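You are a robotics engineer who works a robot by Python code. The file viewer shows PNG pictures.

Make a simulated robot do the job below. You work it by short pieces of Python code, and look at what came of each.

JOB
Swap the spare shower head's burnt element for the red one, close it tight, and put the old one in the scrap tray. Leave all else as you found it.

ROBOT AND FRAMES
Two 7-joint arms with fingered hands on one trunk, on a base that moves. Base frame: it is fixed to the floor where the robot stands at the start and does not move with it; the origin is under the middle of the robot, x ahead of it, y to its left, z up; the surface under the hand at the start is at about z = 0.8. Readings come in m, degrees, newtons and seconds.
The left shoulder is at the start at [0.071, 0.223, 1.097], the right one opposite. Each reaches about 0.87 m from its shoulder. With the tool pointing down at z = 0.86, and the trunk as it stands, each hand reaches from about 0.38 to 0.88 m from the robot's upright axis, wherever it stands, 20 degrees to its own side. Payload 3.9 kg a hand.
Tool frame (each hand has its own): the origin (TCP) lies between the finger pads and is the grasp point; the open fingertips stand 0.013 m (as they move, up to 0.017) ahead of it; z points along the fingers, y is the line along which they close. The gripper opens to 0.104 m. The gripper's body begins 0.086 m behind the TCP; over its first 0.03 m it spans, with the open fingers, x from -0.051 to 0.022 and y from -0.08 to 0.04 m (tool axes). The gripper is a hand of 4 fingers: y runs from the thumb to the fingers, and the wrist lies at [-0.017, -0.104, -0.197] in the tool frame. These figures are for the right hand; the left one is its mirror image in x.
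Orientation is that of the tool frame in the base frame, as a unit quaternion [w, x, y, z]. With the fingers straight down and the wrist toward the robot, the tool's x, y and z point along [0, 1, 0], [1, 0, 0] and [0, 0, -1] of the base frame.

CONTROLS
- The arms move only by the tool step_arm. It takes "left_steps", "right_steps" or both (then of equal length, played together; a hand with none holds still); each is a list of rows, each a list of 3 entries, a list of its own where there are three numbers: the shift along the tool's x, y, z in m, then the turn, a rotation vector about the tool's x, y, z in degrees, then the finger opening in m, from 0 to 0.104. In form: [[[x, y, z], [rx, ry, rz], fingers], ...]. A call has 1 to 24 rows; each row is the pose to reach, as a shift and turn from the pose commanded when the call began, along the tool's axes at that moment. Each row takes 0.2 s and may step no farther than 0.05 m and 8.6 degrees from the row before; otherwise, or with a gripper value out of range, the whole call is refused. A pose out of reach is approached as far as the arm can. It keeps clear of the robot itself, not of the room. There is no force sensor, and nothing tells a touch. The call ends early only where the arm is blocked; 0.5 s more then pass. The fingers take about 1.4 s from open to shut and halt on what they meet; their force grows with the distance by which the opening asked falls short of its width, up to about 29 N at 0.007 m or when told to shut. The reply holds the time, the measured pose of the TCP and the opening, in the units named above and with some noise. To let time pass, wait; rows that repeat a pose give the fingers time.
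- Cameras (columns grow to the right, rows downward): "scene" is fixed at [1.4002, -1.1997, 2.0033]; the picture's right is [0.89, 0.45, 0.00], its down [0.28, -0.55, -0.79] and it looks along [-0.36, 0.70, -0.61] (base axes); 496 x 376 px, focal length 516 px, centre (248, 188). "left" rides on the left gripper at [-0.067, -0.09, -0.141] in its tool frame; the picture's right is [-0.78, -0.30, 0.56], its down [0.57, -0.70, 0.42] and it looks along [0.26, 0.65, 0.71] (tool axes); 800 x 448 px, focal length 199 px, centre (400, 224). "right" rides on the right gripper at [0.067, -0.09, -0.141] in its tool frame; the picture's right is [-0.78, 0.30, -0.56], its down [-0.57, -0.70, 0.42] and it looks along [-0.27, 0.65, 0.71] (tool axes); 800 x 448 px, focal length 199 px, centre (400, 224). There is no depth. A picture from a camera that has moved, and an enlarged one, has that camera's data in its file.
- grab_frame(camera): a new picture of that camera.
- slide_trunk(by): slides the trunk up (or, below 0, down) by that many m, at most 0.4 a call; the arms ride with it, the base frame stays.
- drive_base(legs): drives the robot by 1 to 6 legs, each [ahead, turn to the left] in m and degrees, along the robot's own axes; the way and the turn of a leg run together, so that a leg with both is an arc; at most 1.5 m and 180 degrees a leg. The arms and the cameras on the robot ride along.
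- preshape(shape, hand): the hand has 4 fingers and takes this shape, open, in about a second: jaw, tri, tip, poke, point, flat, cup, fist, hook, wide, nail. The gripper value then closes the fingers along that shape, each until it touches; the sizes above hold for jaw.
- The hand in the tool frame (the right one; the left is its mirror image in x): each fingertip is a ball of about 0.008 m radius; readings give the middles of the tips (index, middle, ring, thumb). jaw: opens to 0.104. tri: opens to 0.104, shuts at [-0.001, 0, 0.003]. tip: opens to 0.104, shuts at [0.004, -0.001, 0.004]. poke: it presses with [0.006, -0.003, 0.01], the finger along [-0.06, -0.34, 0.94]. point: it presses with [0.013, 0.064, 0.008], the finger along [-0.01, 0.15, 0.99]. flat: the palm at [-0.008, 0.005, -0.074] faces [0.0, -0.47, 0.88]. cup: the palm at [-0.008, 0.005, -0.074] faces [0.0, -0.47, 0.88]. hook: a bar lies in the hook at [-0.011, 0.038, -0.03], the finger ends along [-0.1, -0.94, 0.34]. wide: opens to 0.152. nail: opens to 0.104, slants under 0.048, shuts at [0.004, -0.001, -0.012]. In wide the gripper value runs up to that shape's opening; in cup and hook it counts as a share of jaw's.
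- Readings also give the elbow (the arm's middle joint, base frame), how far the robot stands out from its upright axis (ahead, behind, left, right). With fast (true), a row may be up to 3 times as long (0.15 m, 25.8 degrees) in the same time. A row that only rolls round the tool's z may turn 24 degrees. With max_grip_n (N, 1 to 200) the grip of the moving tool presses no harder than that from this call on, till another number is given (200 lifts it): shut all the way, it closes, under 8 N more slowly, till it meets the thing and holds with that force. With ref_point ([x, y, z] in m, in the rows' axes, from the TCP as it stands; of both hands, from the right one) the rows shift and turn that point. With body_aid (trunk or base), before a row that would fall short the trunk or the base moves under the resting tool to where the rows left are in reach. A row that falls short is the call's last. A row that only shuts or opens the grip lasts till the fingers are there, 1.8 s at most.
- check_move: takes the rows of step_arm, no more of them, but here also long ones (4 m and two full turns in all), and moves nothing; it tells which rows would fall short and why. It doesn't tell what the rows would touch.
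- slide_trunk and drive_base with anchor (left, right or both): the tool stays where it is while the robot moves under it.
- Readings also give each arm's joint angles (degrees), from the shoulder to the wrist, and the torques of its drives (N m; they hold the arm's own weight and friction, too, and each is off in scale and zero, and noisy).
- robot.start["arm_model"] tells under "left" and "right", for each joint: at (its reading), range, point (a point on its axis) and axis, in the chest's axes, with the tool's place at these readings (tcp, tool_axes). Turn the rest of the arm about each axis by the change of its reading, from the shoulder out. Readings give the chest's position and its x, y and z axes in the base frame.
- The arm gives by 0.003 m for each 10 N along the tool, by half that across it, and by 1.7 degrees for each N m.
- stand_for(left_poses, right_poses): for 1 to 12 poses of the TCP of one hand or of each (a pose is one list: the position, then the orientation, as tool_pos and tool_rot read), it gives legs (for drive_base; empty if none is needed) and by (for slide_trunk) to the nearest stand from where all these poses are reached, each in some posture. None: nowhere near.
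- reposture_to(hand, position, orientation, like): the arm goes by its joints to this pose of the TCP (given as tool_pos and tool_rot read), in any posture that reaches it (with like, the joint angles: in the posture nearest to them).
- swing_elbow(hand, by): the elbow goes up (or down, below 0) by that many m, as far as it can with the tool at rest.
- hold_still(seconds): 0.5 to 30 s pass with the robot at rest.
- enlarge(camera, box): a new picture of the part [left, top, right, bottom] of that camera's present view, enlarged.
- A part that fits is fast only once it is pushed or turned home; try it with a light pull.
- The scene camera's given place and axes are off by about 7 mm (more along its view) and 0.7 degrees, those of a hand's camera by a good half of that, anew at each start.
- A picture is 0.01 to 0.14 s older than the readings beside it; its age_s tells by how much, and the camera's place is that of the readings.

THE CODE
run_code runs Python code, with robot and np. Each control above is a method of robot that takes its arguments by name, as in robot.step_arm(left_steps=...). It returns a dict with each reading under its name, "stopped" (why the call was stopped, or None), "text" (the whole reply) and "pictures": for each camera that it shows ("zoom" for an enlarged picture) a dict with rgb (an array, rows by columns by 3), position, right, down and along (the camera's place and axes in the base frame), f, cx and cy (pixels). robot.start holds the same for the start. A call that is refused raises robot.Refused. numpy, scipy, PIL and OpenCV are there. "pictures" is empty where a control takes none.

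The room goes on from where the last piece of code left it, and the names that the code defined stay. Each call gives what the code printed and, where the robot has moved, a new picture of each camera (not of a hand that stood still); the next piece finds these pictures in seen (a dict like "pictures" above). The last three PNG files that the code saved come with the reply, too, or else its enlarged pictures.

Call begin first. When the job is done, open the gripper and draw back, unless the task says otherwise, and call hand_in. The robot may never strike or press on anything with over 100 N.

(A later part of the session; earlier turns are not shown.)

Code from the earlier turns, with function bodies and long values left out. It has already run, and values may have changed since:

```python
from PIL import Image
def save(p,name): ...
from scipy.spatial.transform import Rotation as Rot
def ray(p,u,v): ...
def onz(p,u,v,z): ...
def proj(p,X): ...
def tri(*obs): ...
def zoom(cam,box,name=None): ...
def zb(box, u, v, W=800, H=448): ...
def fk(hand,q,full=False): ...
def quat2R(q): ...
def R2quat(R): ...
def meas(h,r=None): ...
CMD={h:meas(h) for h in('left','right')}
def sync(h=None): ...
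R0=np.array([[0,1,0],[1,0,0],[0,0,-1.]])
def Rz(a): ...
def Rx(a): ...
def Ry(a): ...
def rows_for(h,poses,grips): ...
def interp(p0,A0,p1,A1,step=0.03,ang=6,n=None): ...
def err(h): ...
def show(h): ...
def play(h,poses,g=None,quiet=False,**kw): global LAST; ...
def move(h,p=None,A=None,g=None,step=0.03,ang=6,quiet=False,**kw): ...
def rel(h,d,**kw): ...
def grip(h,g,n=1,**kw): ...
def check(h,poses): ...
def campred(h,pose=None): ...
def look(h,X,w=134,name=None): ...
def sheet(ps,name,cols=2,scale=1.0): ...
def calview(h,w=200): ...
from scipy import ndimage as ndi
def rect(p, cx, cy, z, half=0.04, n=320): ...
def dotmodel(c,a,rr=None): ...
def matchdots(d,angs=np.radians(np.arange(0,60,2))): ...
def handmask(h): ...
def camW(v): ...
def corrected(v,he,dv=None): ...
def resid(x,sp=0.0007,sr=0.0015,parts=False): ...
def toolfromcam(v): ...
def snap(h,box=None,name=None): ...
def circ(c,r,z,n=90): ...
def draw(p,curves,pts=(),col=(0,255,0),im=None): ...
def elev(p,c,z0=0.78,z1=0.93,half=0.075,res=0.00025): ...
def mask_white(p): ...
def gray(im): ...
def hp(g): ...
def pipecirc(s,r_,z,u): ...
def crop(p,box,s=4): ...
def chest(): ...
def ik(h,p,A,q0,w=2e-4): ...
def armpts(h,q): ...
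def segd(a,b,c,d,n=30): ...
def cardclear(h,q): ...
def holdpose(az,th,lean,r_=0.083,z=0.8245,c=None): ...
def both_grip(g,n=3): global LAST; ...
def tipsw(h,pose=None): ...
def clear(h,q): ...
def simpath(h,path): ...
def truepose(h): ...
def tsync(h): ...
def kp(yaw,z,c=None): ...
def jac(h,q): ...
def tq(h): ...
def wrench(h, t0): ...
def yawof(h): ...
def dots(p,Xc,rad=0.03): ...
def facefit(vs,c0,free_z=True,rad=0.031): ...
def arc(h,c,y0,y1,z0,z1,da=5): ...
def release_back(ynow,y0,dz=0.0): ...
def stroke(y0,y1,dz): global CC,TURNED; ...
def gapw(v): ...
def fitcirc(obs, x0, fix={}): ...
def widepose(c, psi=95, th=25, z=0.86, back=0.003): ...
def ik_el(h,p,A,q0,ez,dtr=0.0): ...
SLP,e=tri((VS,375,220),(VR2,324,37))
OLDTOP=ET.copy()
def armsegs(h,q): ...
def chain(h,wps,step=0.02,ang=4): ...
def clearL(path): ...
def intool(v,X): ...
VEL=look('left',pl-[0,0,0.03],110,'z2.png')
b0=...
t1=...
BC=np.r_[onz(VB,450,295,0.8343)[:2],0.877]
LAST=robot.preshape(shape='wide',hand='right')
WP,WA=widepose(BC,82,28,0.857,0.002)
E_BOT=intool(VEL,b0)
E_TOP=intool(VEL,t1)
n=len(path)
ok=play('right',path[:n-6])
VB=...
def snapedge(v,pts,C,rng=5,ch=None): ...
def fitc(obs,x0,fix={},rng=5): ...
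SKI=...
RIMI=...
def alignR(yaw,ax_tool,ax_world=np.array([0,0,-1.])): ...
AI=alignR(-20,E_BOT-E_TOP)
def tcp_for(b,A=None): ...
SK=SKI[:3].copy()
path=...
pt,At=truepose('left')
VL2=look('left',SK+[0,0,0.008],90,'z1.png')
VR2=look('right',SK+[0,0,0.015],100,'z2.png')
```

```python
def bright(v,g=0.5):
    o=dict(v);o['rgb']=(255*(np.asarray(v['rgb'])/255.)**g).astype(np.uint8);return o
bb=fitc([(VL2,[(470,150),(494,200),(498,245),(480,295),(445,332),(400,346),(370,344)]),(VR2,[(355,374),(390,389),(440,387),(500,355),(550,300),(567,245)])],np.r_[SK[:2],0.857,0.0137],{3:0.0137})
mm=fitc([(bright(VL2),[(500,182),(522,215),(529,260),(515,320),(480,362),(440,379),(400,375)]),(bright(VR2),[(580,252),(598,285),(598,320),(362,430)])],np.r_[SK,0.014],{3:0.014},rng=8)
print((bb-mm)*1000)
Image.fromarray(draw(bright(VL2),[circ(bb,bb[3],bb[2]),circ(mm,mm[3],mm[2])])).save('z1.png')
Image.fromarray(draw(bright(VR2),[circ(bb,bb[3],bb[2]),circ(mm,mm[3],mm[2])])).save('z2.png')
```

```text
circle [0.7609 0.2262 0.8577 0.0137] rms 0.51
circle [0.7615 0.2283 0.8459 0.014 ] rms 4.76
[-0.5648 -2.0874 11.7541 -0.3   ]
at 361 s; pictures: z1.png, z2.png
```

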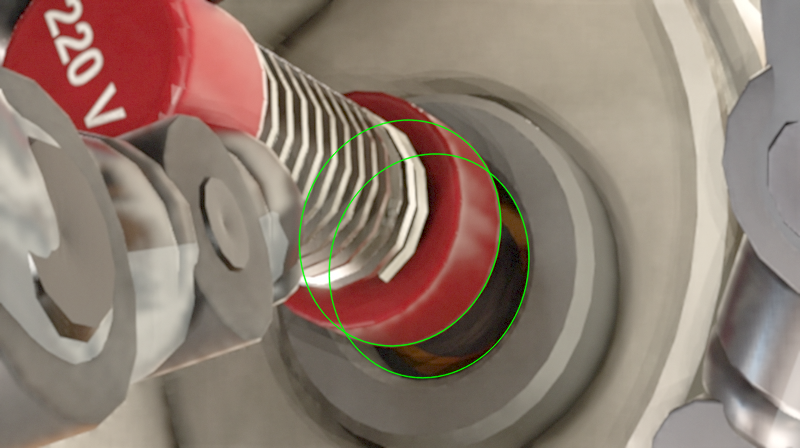

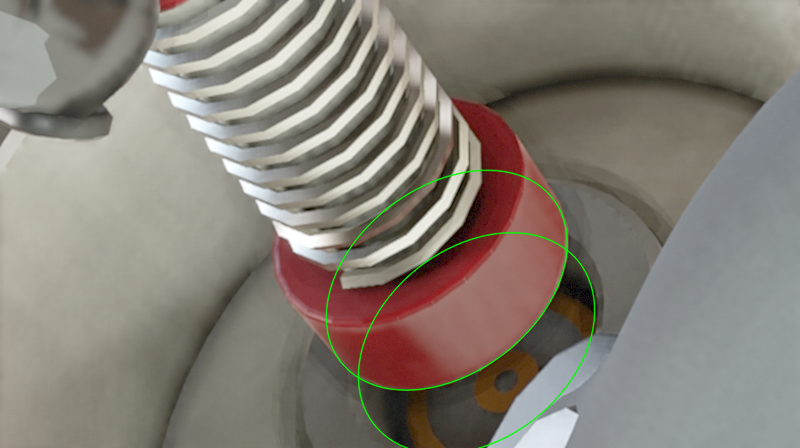

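```python
bl=fitc([(VL2,[(470,150),(494,200),(498,245),(480,295),(445,332),(400,346),(370,344)])],bb,{2:0.8575,3:0.0137})
ml=fitc([(bright(VL2),[(500,182),(522,215),(529,260),(515,320),(480,362),(440,379),(400,375)])],mm,{2:0.846,3:0.014})
ol=fitc([(bright(VL2),[(470,99),(520,128),(560,190),(575,260),(560,335),(510,405),(440,433),(380,430)])],np.r_[mm[:3],0.021],{2:0.846})
br_=fitc([(VR2,[(355,374),(390,389),(440,387),(500,355),(550,300),(567,245)])],bb,{2:0.8575,3:0.0137})
pin=onz(VR2,503,382,0.838)
print('left',(bl-ml)[:2]*1000,(bl-ol)[:2]*1000,'right',(br_[:2]-pin[:2])*1000)
```

```text
circle [0.761  0.2263 0.8575 0.0137] rms 0.53
circle [0.7613 0.2286 0.846  0.014 ] rms 1.24
circle [0.7628 0.2288 0.846  0.0214] rms 2.24
circle [0.7611 0.2263 0.8575 0.0137] rms 0.37
left [-0.3503 -2.3095] [-1.7709 -2.4873] right [ 0.0326 -1.9868]
at 361 s; pictures: none, as the robot has not moved
```

```python
rel('left',[0.0006,0.0022,-0.007],step=0.003)
pt,At=truepose('left');print(pt+At@E_BOT)
BOXL=[388,253,478,303];
VL2=look('left',SK+[0,0,0.004],90);VR2=look('right',SK+[0,0,0.008],100)
save(bright(VL2,0.7),'z1.png');save(bright(VR2,0.6),'z2.png')
```

```text
left pos [0.7575 0.2281 0.9115] err mm [-1.   0.5  0.8] deg [-0.1  0.2  0.2] grip 0.0166 q [57.4, 66.5, -52.8, 98.4, 68.2, -56.7, 26.6] t 362.1
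[0.7618 0.2289 0.8513]
at 362 s; pictures: scene, left, z1.png, z2.png
```

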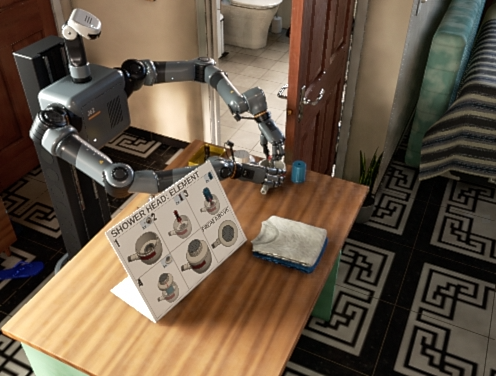

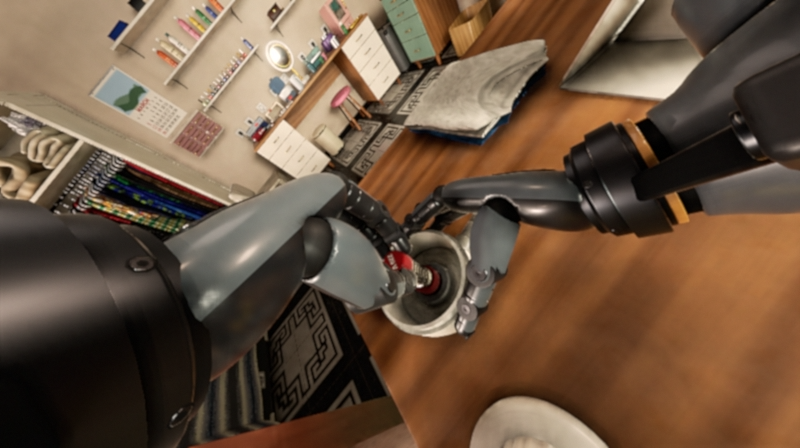

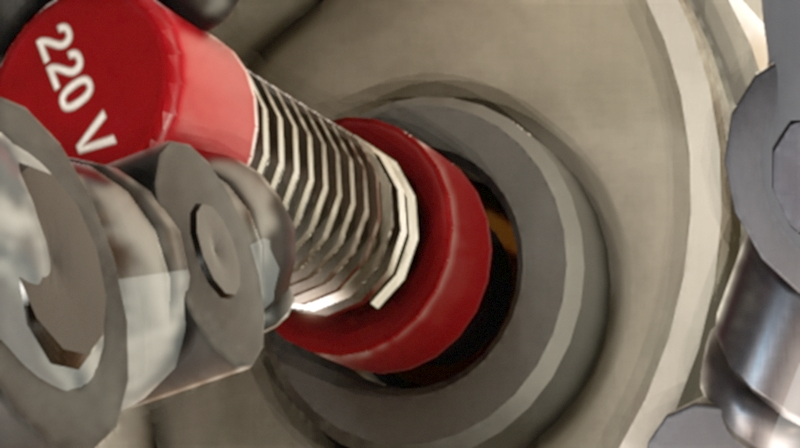

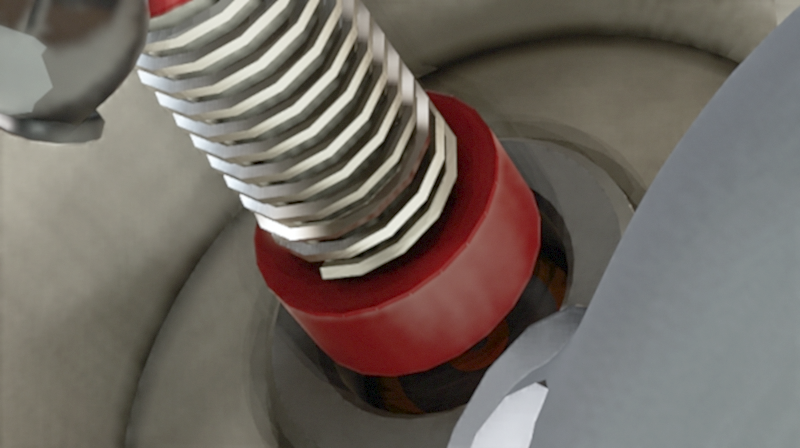

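```python
T0=tq('left')
def pushlog(tag=''):
    F=wrench('left',T0);print(tag,'cmd z %.4f'%CMD['left'][0][2],'meas',meas('left')[0],'err',err('left')[0].round(1),'F',F[:3].round(1),'dT',(tq('left')-T0)[:4].round(1),LAST['left_grip_width']);return F
for i in range(7):
    rel('left',[0,0,-0.002],quiet=True);F=pushlog()
    if F[2]<-4: break
VL2=look('left',SK+[0,0,0.014],110);VR2=look('right',SK+[0,0,0.025],140)
save(bright(VL2,0.7),'z1.png');save(bright(VR2,0.6),'z2.png')
```

```text
cmd z 0.9087 meas [0.758  0.2271 0.91  ] err [-0.5 -0.5  1.3] F [ 2.1 -0.8 -0.3] dT [-0.3 -0.7  0.3 -0.1] 0.0174
 cmd z 0.9067 meas [0.7559 0.2268 0.9077] err [-2.6 -0.8  1. ] F [ 0.2 -0.5 -0.6] dT [-0.5 -0.5  0.1  0.1] 0.0172
 cmd z 0.9047 meas [0.7562 0.2264 0.9047] err [-2.3 -1.2  0. ] F [-2.5  0.5 -1.9] dT [-1.5 -0.2 -0.8  0.2] 0.0172
 cmd z 0.9027 meas [0.7568 0.2284 0.9025] err [-1.7  0.8 -0.2] F [ 0.4 -0.7 -2.2] dT [-1.5 -0.9 -0.6  0.1] 0.0172
 cmd z 0.9007 meas [0.7577 0.2279 0.9005] err [-0.8  0.3 -0.2] F [-0.3 -0.7 -1.1] dT [-1.2 -0.8 -0.3  0.3] 0.0172
 cmd z 0.8987 meas [0.7576 0.2283 0.8996] err [-0.9  0.7  0.9] F [ 1.3 -1.6 -2.6] dT [-1.4 -1.2 -1.   0.1] 0.0172
 cmd z 0.8967 meas [0.7574 0.229  0.8967] err [-1.1  1.4  0. ] F [ 0.1 -1.  -2.6] dT [-1.7 -1.  -1.   0.2] 0.0172
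at 368 s; pictures: scene, left, z1.png, z2.png
```

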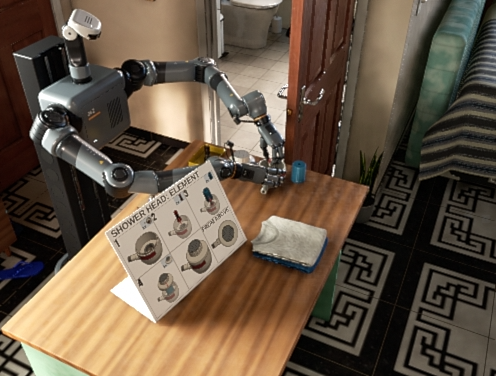

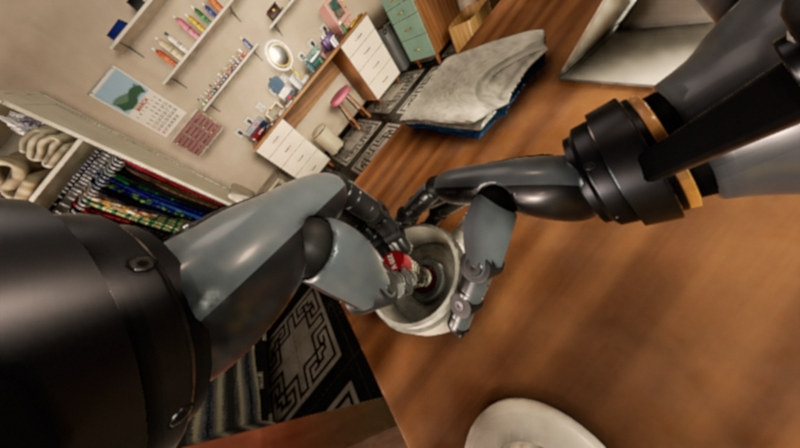

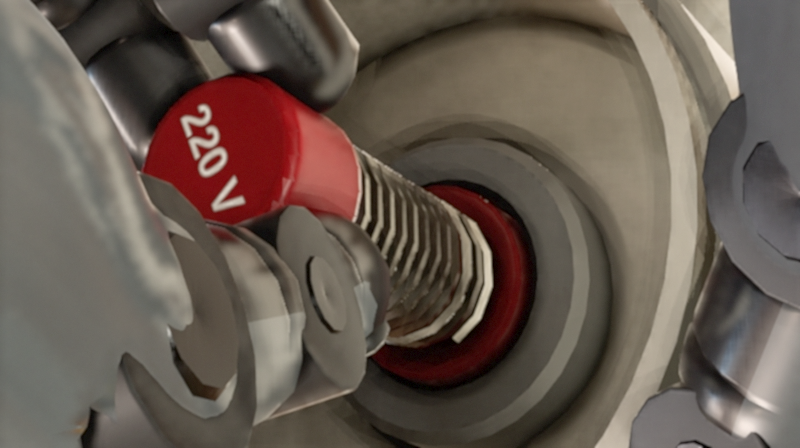

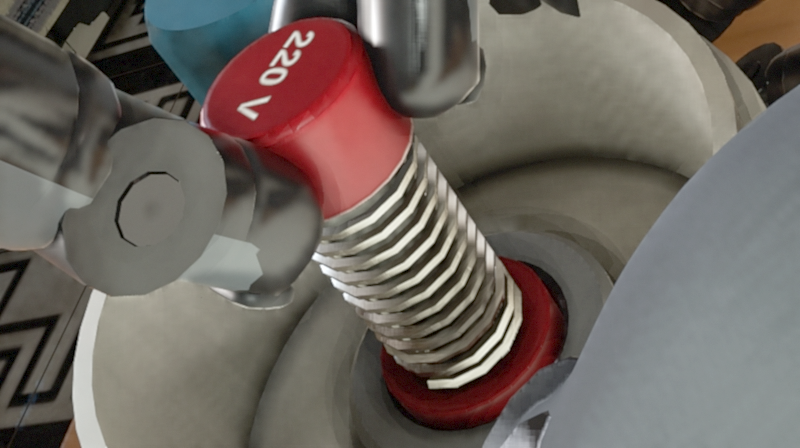

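```python
for i in range(6):
    rel('left',[0,0,-0.0015],quiet=True);F=pushlog()
    if F[2]<-13: break
VL2=look('left',SK+[0,0,0.014],110);VR2=look('right',SK+[0,0,0.025],140)
save(bright(VL2,0.7),'z1.png');save(bright(VR2,0.6),'z2.png')
```

```text
cmd z 0.8952 meas [0.7579 0.2287 0.8964] err [-0.6  1.1  1.2] F [-1.  -0.7 -3.3] dT [-2.3 -1.1 -2.3  0.4] 0.0172
 cmd z 0.8937 meas [0.7573 0.226  0.8965] err [-1.2 -1.6  2.8] F [-0.3 -0.9 -5.3] dT [-3.4 -1.6 -2.7  0.2] 0.0172
 cmd z 0.8922 meas [0.7574 0.2262 0.8963] err [-1.1 -1.4  4.1] F [-2.4  0.7 -8.1] dT [-5.2 -1.  -4.2 -0.2] 0.0172
 cmd z 0.8907 meas [0.7576 0.226  0.8961] err [-0.9 -1.6  5.4] F [-1.6 -0.2 -9.3] dT [-5.6 -1.7 -4.7  0. ] 0.0175
 cmd z 0.8892 meas [0.7575 0.2262 0.8961] err [-1.  -1.4  6.9] F [ -2.    0.6 -11.2] dT [-7.  -1.9 -5.3 -0.2] 0.0172
 cmd z 0.8877 meas [0.7582 0.2264 0.8962] err [-0.3 -1.2  8.5] F [  0.3  -1.4 -13.9] dT [-7.7 -3.  -6.6 -0.2] 0.0172
at 372 s; pictures: scene, z1.png, z2.png
```

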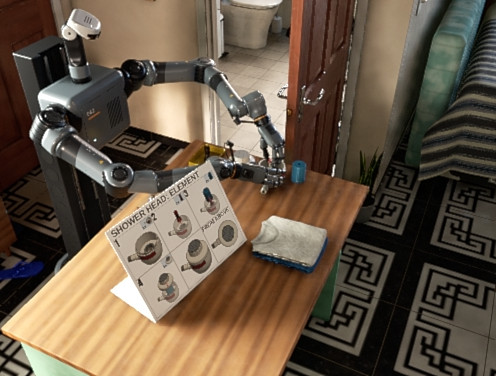

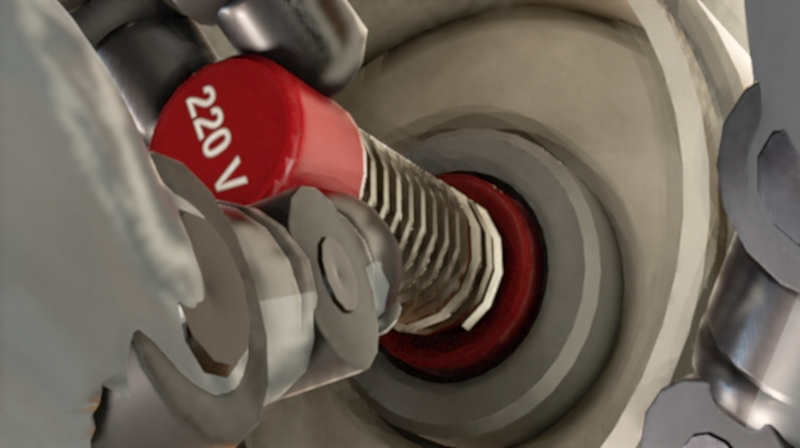

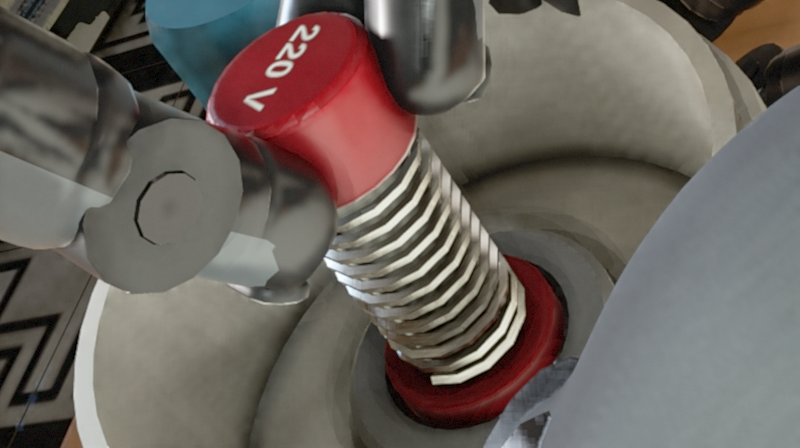

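```python
rel('left',[0,0,0.0075],step=0.002,quiet=True);pushlog('neutral')
VL2=look('left',SK+[0,0,0.014],110);VR2=look('right',SK+[0,0,0.025],140)
BOXE=[345,205,435,300]
ims=[snap('right',BOXE)]
for i in range(3):
    rel('left',[0,0,0.0013],quiet=True);F=pushlog('pull')
ims.append(snap('right',BOXE))
rel('left',[0,0,-0.004],quiet=True);pushlog('back')
sheet([bright(v,0.6) for v in ims],'z1.png')
save(bright(VL2,0.7),'z2.png');save(bright(VR2,0.6),'z3.png')
```

```text
neutral cmd z 0.8952 meas [0.7588 0.2266 0.897 ] err [ 0.3 -1.   1.8] F [-0.8 -1.2 -4.5] dT [-2.8 -1.3 -2.2  0.3] 0.0167
pull cmd z 0.8965 meas [0.7587 0.2265 0.8971] err [ 0.2 -1.1  0.6] F [-1.4 -0.6 -2.8] dT [-1.9 -0.9 -1.6  0.4] 0.0164
pull cmd z 0.8978 meas [0.7587 0.2265 0.8973] err [ 0.2 -1.1 -0.5] F [-3.2 -0.3 -1.1] dT [-1.1 -0.5 -0.8  0.7] 0.0163
pull cmd z 0.8991 meas [0.7586 0.2266 0.8974] err [ 0.1 -1.  -1.7] F [-2.3 -0.6  0.2] dT [-0.4 -0.5 -0.1  0.7] 0.0162
back cmd z 0.8951 meas [0.7585 0.2265 0.8971] err [ 0.  -1.1  2. ] F [ 0.2 -0.9 -3.5] dT [-2.4 -1.5 -2.   0.4] 0.0162
at 376 s; pictures: scene, z1.png, z2.png, z3.png
```

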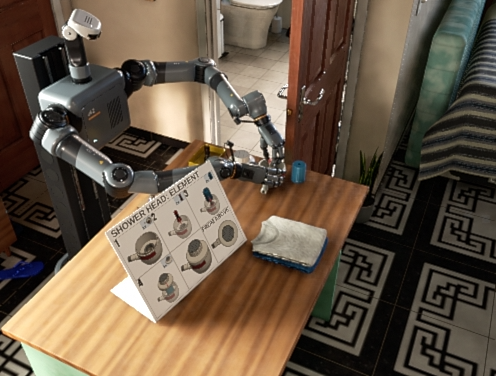

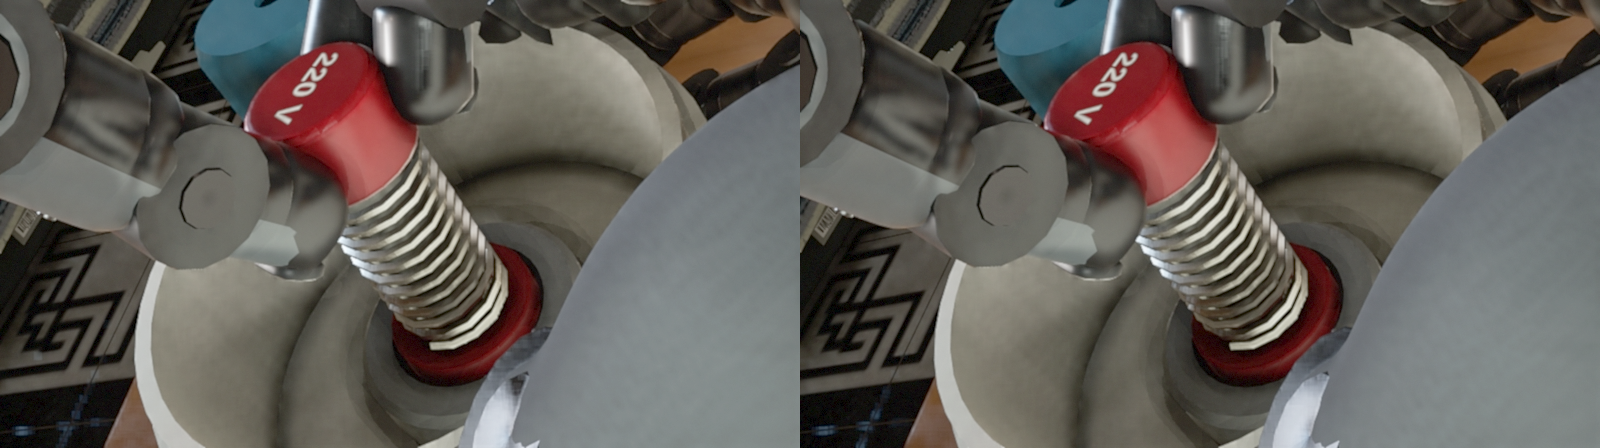

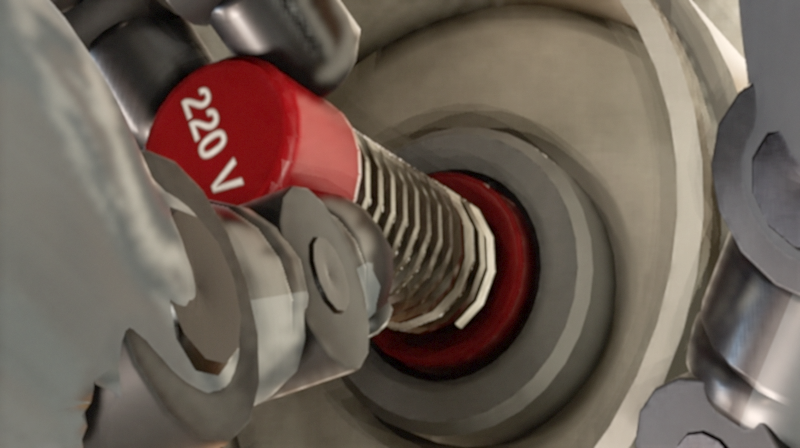

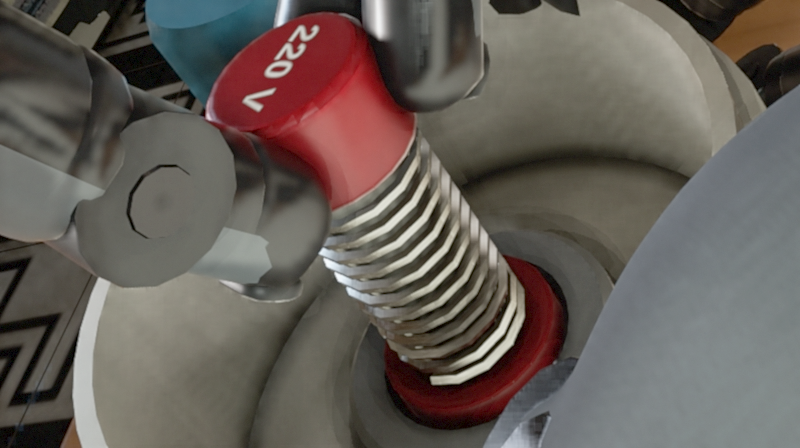

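```python
tp=fitc([(VL2,[(150,130),(180,80),(230,59),(270,78),(284,120),(275,170),(250,198)]),(VR2,[(215,95),(245,48),(300,17),(340,18),(352,45),(325,90),(280,121),(235,126)])],[0.7615,0.228,0.904,0.0103],rng=4)
bo=fitc([(bright(VL2),[(440,131),(500,140),(550,185),(574,250),(562,320),(520,385),(460,415),(400,412)]),(bright(VR2),[(352,410),(358,360),(520,231),(560,238),(595,265)])],[0.7615,0.228,0.846,0.0214],rng=4)
print('top over boss',tp[2]-bo[2],'old',OLDTOP[2]-0.845,'lean',(tp-bo)[:2]*1000)
ims=[snap('right',BOXE)]
rel('left',[0,0,0.004],step=0.002,quiet=True);pushlog()
for i in range(2):
    rel('left',[0,0,0.0013],quiet=True);F=pushlog('pull')
ims.append(snap('right',BOXE))
sheet([bright(v,0.6) for v in ims],'z1.png')
```

```text
circle [0.7611 0.2275 0.9042 0.0103] rms 1.88
circle [0.7615 0.2276 0.8469 0.021 ] rms 2.76
top over boss 0.057303575738448354 old 0.0585930728598546 lean [-0.3664 -0.1068]
 cmd z 0.8991 meas [0.7585 0.2266 0.8974] err [ 0.  -1.  -1.7] F [-1.8 -1.   0.3] dT [-0.4 -0.8 -0.   0.8] 0.0161
pull cmd z 0.9004 meas [0.7577 0.2272 0.8968] err [-0.8 -0.4 -3.6] F [-3.2 -0.2  3.5] dT [1.2 0.1 1.2 1. ] 0.016
pull cmd z 0.9017 meas [0.7572 0.2276 0.8971] err [-1.3  0.  -4.6] F [-3.8 -0.7  4.6] dT [ 1.7 -0.1  1.7  1.4] 0.016
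at 379 s; pictures: scene, z1.png
```

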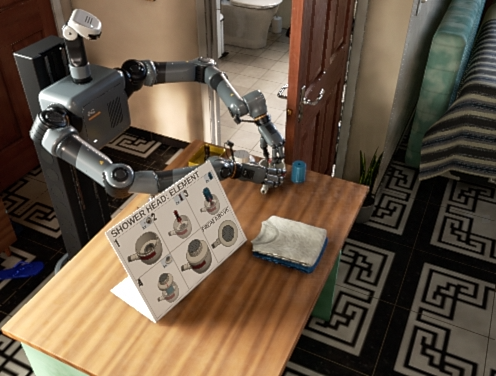

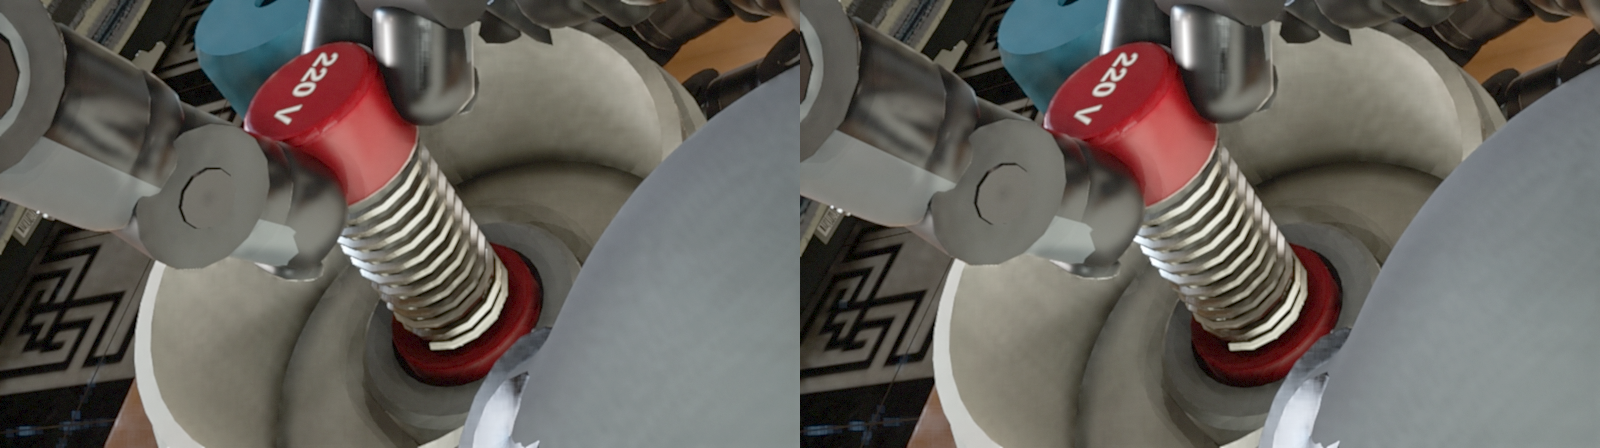

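```python
rel('left',[0,0,-0.012],step=0.002,quiet=True);pushlog('press')
rel('left',[0,0,0.007],step=0.002,quiet=True);pushlog('ease')
play('left',[CMD['left']]*6,[0.018,0.022,0.027,0.032,0.038,0.046])
rel('left',[0,0,0.04],step=0.008)
tsync('left')
a=snap('right',BOXE);b=look('left',[0.7615,0.2275,0.87],150)
sheet([a,b],'z1.png')
path=chain('left',[(np.r_[SLP[:2],0.95],Rz(-2)@R0),(np.r_[SLP[:2],0.898],Rz(-2)@R0)],0.012)
w=clearL(path)
if w>0.04:
    play('left',path,0.068);tsync('left')
    VS=look('left',SLP,130,'z2.png');VSR=look('right',SLP,100,'z3.png')
```

```text
press cmd z 0.8897 meas [0.7568 0.2275 0.896 ] err [-1.7 -0.1  6.3] F [  1.3  -2.7 -10.5] dT [-5.2 -3.2 -5.   0.4] 0.0177
ease cmd z 0.8967 meas [0.7578 0.2264 0.8977] err [-0.7 -1.2  1. ] F [-0.2 -1.7 -2.9] dT [-1.8 -1.7 -1.1  0.7] 0.0163
left pos [0.7579 0.2278 0.8963] err mm [-0.6  0.2 -0.4] deg [-0.3  0.1  0.2] grip 0.0443 q [56.7, 66.5, -54.2, 98.4, 67.3, -54.6, 27.2] t 384.6
left pos [0.7569 0.2278 0.9374] err mm [-1.6  0.2  0.7] deg [-0.3  0.1  0. ] grip 0.0443 q [59.7, 67.6, -51.9, 98.8, 70.7, -58.7, 26.2] t 386.3
left clr 0.06 ik 0.0 [ 67.  53. -58.  69.  64. -58.  30.]
left pos [0.8496 0.2874 0.8976] err mm [ 1.5 -0.7 -0.4] deg [ 0.2 -0.3  0.1] grip 0.0688 q [66.2, 52.6, -57.5, 68.8, 62.8, -58.0, 30.2] t 389.8
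at 390 s; pictures: scene, left, z1.png, z2.png, z3.png
```

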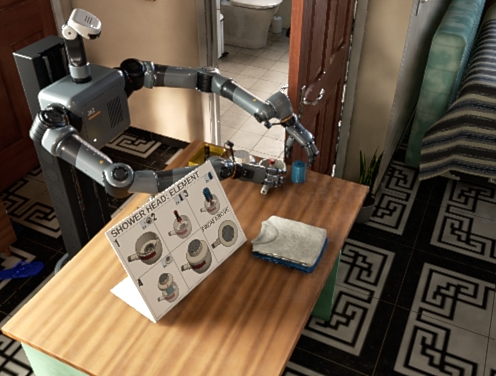

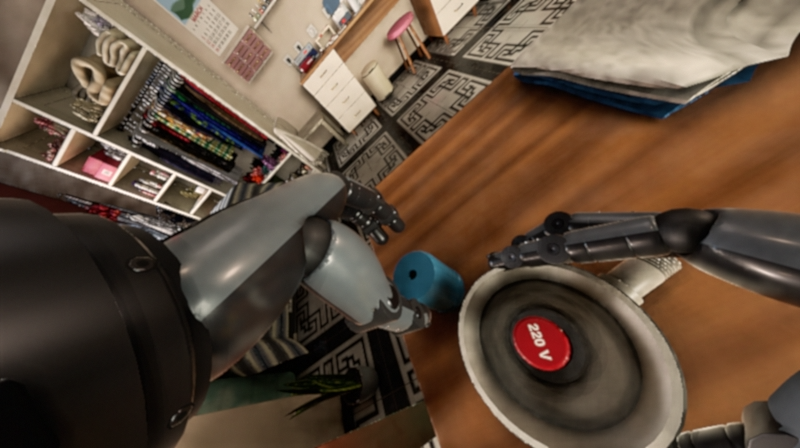

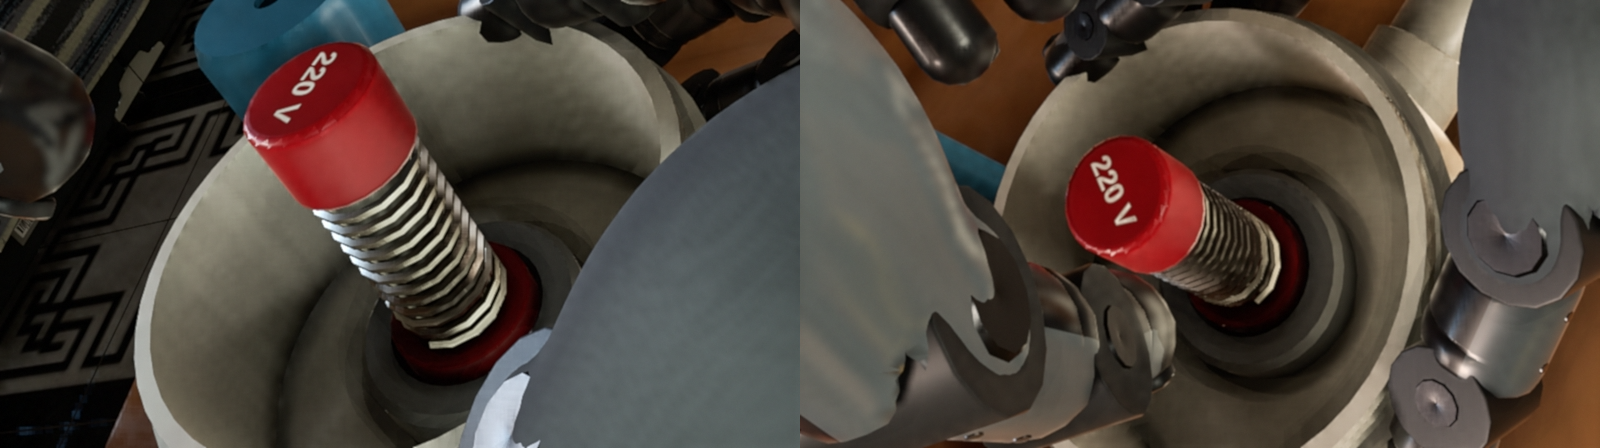

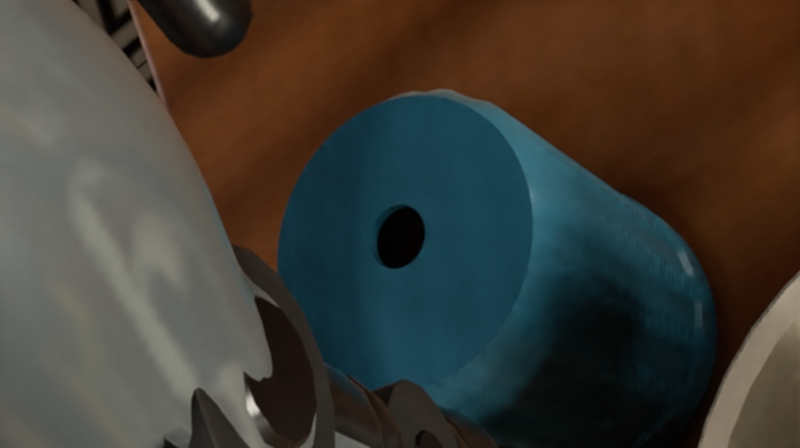

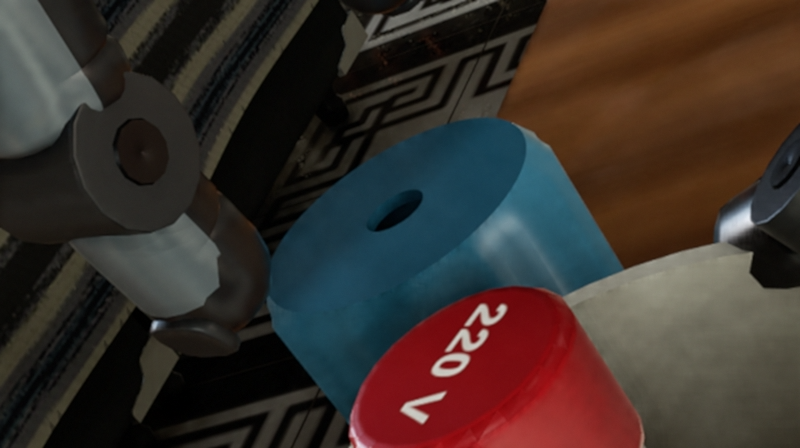

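```python
SLP2,e=tri((VS,399,236),(VSR,395,210));print(SLP2,e,onz(VS,399,236,0.874))
c=onz(VS,399,236,0.874);CMD['left']=VS['ctool'];Aw=Rz(-2)@R0
tgt=np.r_[c[:2],0.865]-Aw@np.array([0.0005,-0.0015,0])
move('left',tgt,Aw,g=0.066,step=0.007)
a=look('left',c,150);print(a['ctool'][0]-tgt)
play('left',[CMD['left']]*6,[0.06,0.056,0.052,0.049,0.046,0.042],max_grip_n=22)
grip('left',0.0,2);print(LAST['left_fingertips'])
b=look('left',c,150)
rel('left',[0,0,0.02],step=0.004)
rel('left',[0,0,0.105],step=0.012)
tsync('left')
path=chain('left',[(np.array([0.7615,0.2275,0.995]),Rz(-20)@R0)],0.012);w=clearL(path);play('left',path)
tsync('left');pl,Al=CMD['left']
sheet([a,b],'z1.png')
VL2=look('left',pl-[0,0,0.03],150,'z2.png');VR2=look('right',pl-[0,0,0.04],330,'z3.png')
```

```text
[0.8476 0.288  0.8741] [0.0004 0.0004] [0.8479 0.2877 0.874 ]
left pos [0.849  0.2878 0.8658] err mm [-0.4  0.6  0.8] deg [-0.1  0.1 -0.1] grip 0.0669 q [64.1, 51.5, -59.2, 67.3, 62.2, -54.5, 30.6] t 391.3
[-0.0016  0.0013 -0.0001]
left pos [0.8489 0.2878 0.8654] err mm [-0.5  0.6  0.4] deg [-0.1  0.1 -0.1] grip 0.0439 q [64.0, 51.5, -59.2, 67.4, 62.2, -54.6, 30.6] t 394.0
left pos [0.8489 0.2879 0.8655] err mm [-0.5  0.7  0.5] deg [-0.1  0.1 -0.1] grip 0.04 q [64.1, 51.5, -59.2, 67.4, 62.2, -54.6, 30.6] t 394.9
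[[-0.0086, 0.0289, 0.0033], [0.0114, 0.0303, 0.004], [0.0301, -0.0034, -0.0647], [0.0001, -0.0284, 0.0026]]
left pos [0.8494 0.2882 0.8857] err mm [-0.   1.   0.7] deg [-0.2  0.2 -0.1] grip 0.04 q [65.4, 52.1, -58.2, 67.8, 63.0, -56.6, 30.0] t 396.6
left pos [0.8503 0.2875 0.9915] err mm [0.9 0.3 1.5] deg [-0.2  0.2 -0.1] grip 0.0399 q [73.7, 53.7, -53.9, 67.2, 67.1, -67.2, 26.6] t 398.9
left clr 0.065 ik 0.0 [ 65.  66. -48.  95.  75. -68.  23.]
left pos [0.7606 0.2278 0.9935] err mm [-0.9  0.3 -1.5] deg [ 0.  -0.  -0.2] grip 0.0399 q [67.0, 67.0, -50.5, 95.4, 76.1, -66.8, 23.4] t 401.2
at 401 s; pictures: scene, left, z1.png, z2.png, z3.png
```

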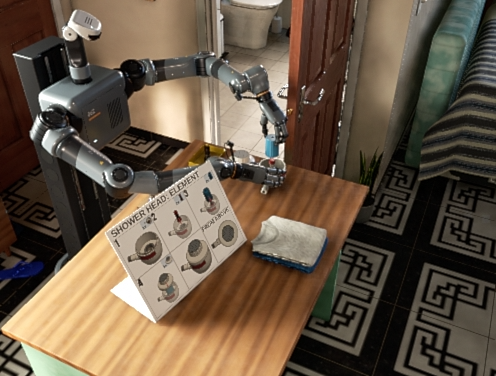

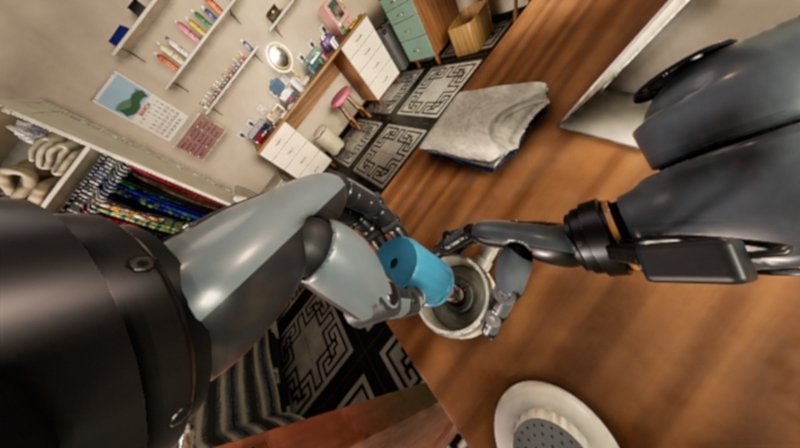

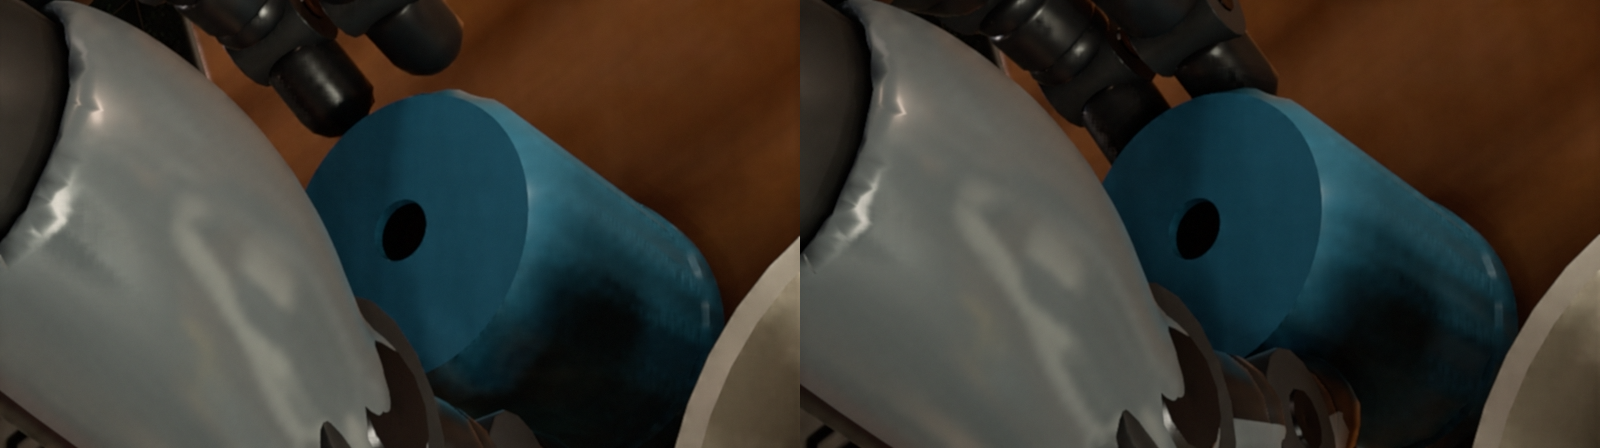

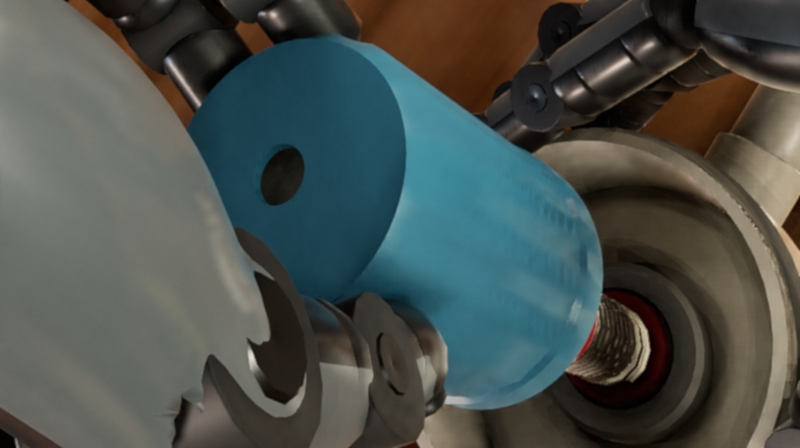

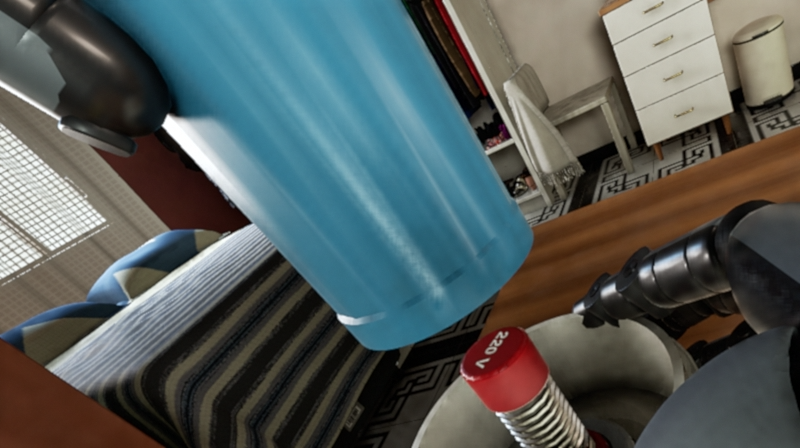

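```python
pc,Ac=VL2['ctool']
top=fitc([(VL2,[(200,110),(250,62),(320,38),(375,65),(404,135),(395,215),(365,270)])],[pc[0],pc[1],pc[2]+0.009,0.0229],{2:pc[2]+0.009})
bot=fitc([(VR2,[(365,347),(385,350),(430,338),(480,305),(515,272),(533,240)]),(VL2,[(590,220),(603,275),(590,335),(555,383),(510,406),(470,409)])],[pc[0],pc[1],pc[2]-0.065,0.0255],{2:pc[2]-0.065})
S_TOP=intool(VL2,top);S_BOT=intool(VL2,bot);print(S_TOP*1000,S_BOT*1000)
bo=fitc([(bright(VL2),[(620,265),(660,272),(690,305),(697,345),(682,395),(645,425),(600,425)])],[0.7615,0.2275,0.846,0.0205],{2:0.846},rng=4)
et=fitc([(VR2,[(462,370),(475,345),(505,328),(522,332),(515,355),(485,377)])],[0.7615,0.2275,0.904,0.0103],{2:0.904,3:0.0103},rng=3)
d=bo[:2]-bot[:2];print(d*1000,(et[:2]-bot[:2])*1000)
CMD['left']=(pc,Ac)
AS=Rz(-20)@R0
tg=np.r_[bo[:2],0.915]-AS@S_BOT
move('left',tg,AS,step=0.006)
tg[2]-=0.06
move('left',tg,AS,step=0.007)
VL2=look('left',[0.7615,0.2275,0.86],120,'z1.png');VR2=look('right',[0.7615,0.2275,0.865],150,'z2.png')
print(VL2['ctool'][0]+VL2['ctool'][1]@S_BOT)
```

```text
circle [0.7608 0.2282 1.0027 0.0228] rms 0.58
circle [0.7621 0.2288 0.9287 0.0257] rms 2.23
[ 0.3946  0.3684 -9.    ] [ 1.3075  1.4275 64.9999]
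circle [0.7634 0.2295 0.846  0.0216] rms 1.81
circle [0.7621 0.23   0.904  0.0103] rms 1.58
[1.3553 0.685 ] [-0.0189  1.2535]
left pos [0.7629 0.2284 0.9789] err mm [ 1.3 -0.3 -1.1] deg [-0.1  0.1 -0. ] grip 0.0399 q [65.8, 66.6, -50.9, 95.2, 75.2, -65.5, 23.3] t 402.3
left pos [0.7632 0.2267 0.9191] err mm [ 1.6 -2.  -0.9] deg [-0.1  0.1 -0. ] grip 0.0393 q [59.1, 65.0, -52.9, 96.1, 69.4, -59.2, 24.9] t 404.8
[0.7635 0.2287 0.8536]
at 405 s; pictures: scene, left, z1.png, z2.png
```

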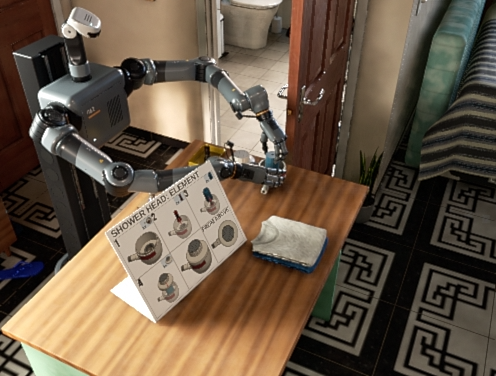

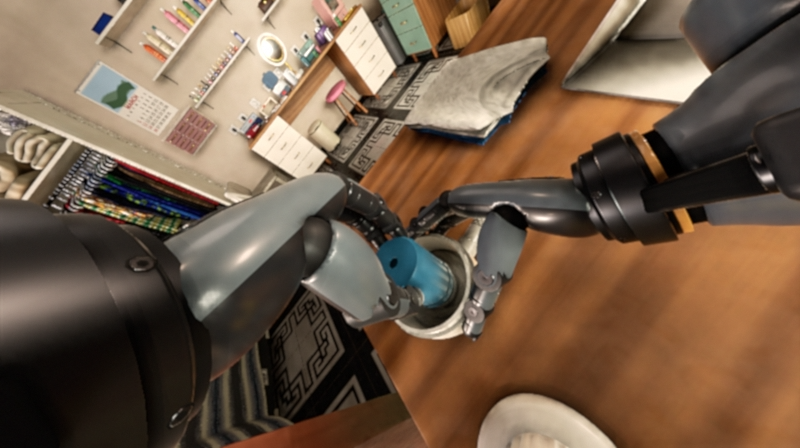

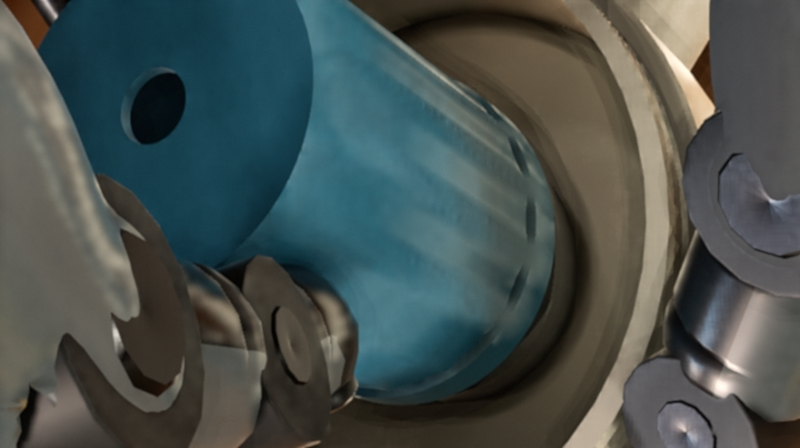

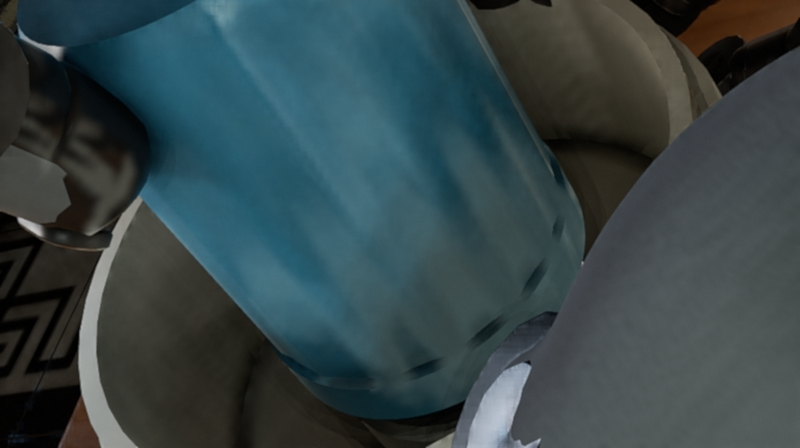

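```python
zb_=0.8538
for v,rim,sb in ((VL2,[(575,8),(615,65),(640,160),(638,260),(610,360),(565,435)],[(540,170),(555,230),(545,300),(515,350),(470,390),(420,404)]),(VR2,[(140,205),(110,265),(97,330),(110,410),(135,445),(615,10),(660,80),(668,135)],[(325,402),(360,416),(400,419),(450,406),(584,235),(578,205)])):
    r_=fitc([(v,rim)],[0.762,0.228,0.8778,0.0459],{2:0.8778,3:0.0459},rng=5)
    s_=fitc([(bright(v),sb)],[0.762,0.228,zb_,0.0257],{2:zb_,3:0.0257},rng=4)
    print('offset',(s_-r_)[:2]*1000)
```

```text
circle [0.7619 0.2298 0.8778 0.0459] rms 0.41
circle [0.7635 0.2296 0.8538 0.0257] rms 0.59
offset [ 1.5606 -0.1961]
circle [0.7609 0.2284 0.8778 0.0459] rms 2.01
circle [0.7633 0.2289 0.8538 0.0257] rms 1.5
offset [2.3999 0.4943]
at 405 s; pictures: none, as the robot has not moved
```

```python
rel('left',[-0.0019,0,-0.003],step=0.002,quiet=True)
T0=tq('left');pushlog()
for i in range(10):
    rel('left',[0,0,-0.002],quiet=True);F=pushlog()
    if F[2]<-5: break
VL2=look('left',[0.7615,0.2275,0.86],120,'z1.png');VR2=look('right',[0.7615,0.2275,0.875],190,'z2.png')
print(VL2['ctool'][0]+VL2['ctool'][1]@S_BOT)
```

```text
cmd z 0.9170 meas [0.7611 0.2278 0.9183] err [ 1.4 -0.9  1.3] F [0. 0. 0.] dT [0. 0. 0. 0.] 0.0393
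 cmd z 0.9150 meas [0.7616 0.2297 0.9145] err [ 1.9  1.  -0.5] F [ 1.9 -1.3 -0.4] dT [-0.1 -0.8  0.   0.1] 0.0393
 cmd z 0.9130 meas [0.7612 0.2278 0.9133] err [ 1.5 -0.9  0.3] F [ 1.4 -1.  -0.7] dT [-0.2 -0.6 -0.2  0. ] 0.0394
 cmd z 0.9110 meas [0.7608 0.2289 0.9096] err [ 1.1  0.2 -1.4] F [ 2.5 -1.4 -0.5] dT [ 0.3 -0.8 -0.3  0.1] 0.0394
 cmd z 0.9090 meas [0.7621 0.2286 0.9087] err [ 2.4 -0.1 -0.3] F [ 3.3 -1.7 -0.1] dT [ 0.5 -1.  -0.1  0.1] 0.0394
 cmd z 0.9070 meas [0.7605 0.2287 0.9071] err [ 0.8 -0.   0.1] F [ 1.1 -1.1 -1. ] dT [-0.5 -0.7 -0.1  0. ] 0.0394
 cmd z 0.9050 meas [0.7612 0.2275 0.905 ] err [ 1.5 -1.2  0. ] F [ 0.7 -1.  -0.3] dT [-0.  -0.5 -0.1  0.2] 0.0394
 cmd z 0.9030 meas [0.7617 0.2281 0.9036] err [ 2.  -0.6  0.6] F [ 0.2 -1.5 -0.8] dT [-0.4 -0.9 -0.2  0.4] 0.0394
 cmd z 0.9010 meas [0.7617 0.2279 0.9   ] err [ 2.  -0.8 -1. ] F [-2.9  0.1 -1. ] dT [-0.5  0.1 -0.4  0.3] 0.0394
 cmd z 0.8990 meas [0.7596 0.2282 0.9001] err [-0.1 -0.5  1.1] F [ 1.3 -1.9 -2. ] dT [-1.  -1.5 -1.2  0.5] 0.0394
 cmd z 0.8970 meas [0.7607 0.2292 0.8987] err [1.  0.5 1.7] F [-2.3 -3.4 -4.2] dT [-2.1 -2.5 -2.3  1.5] 0.0392
[0.7628 0.2308 0.8341]
at 413 s; pictures: scene, left, z1.png, z2.png
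```

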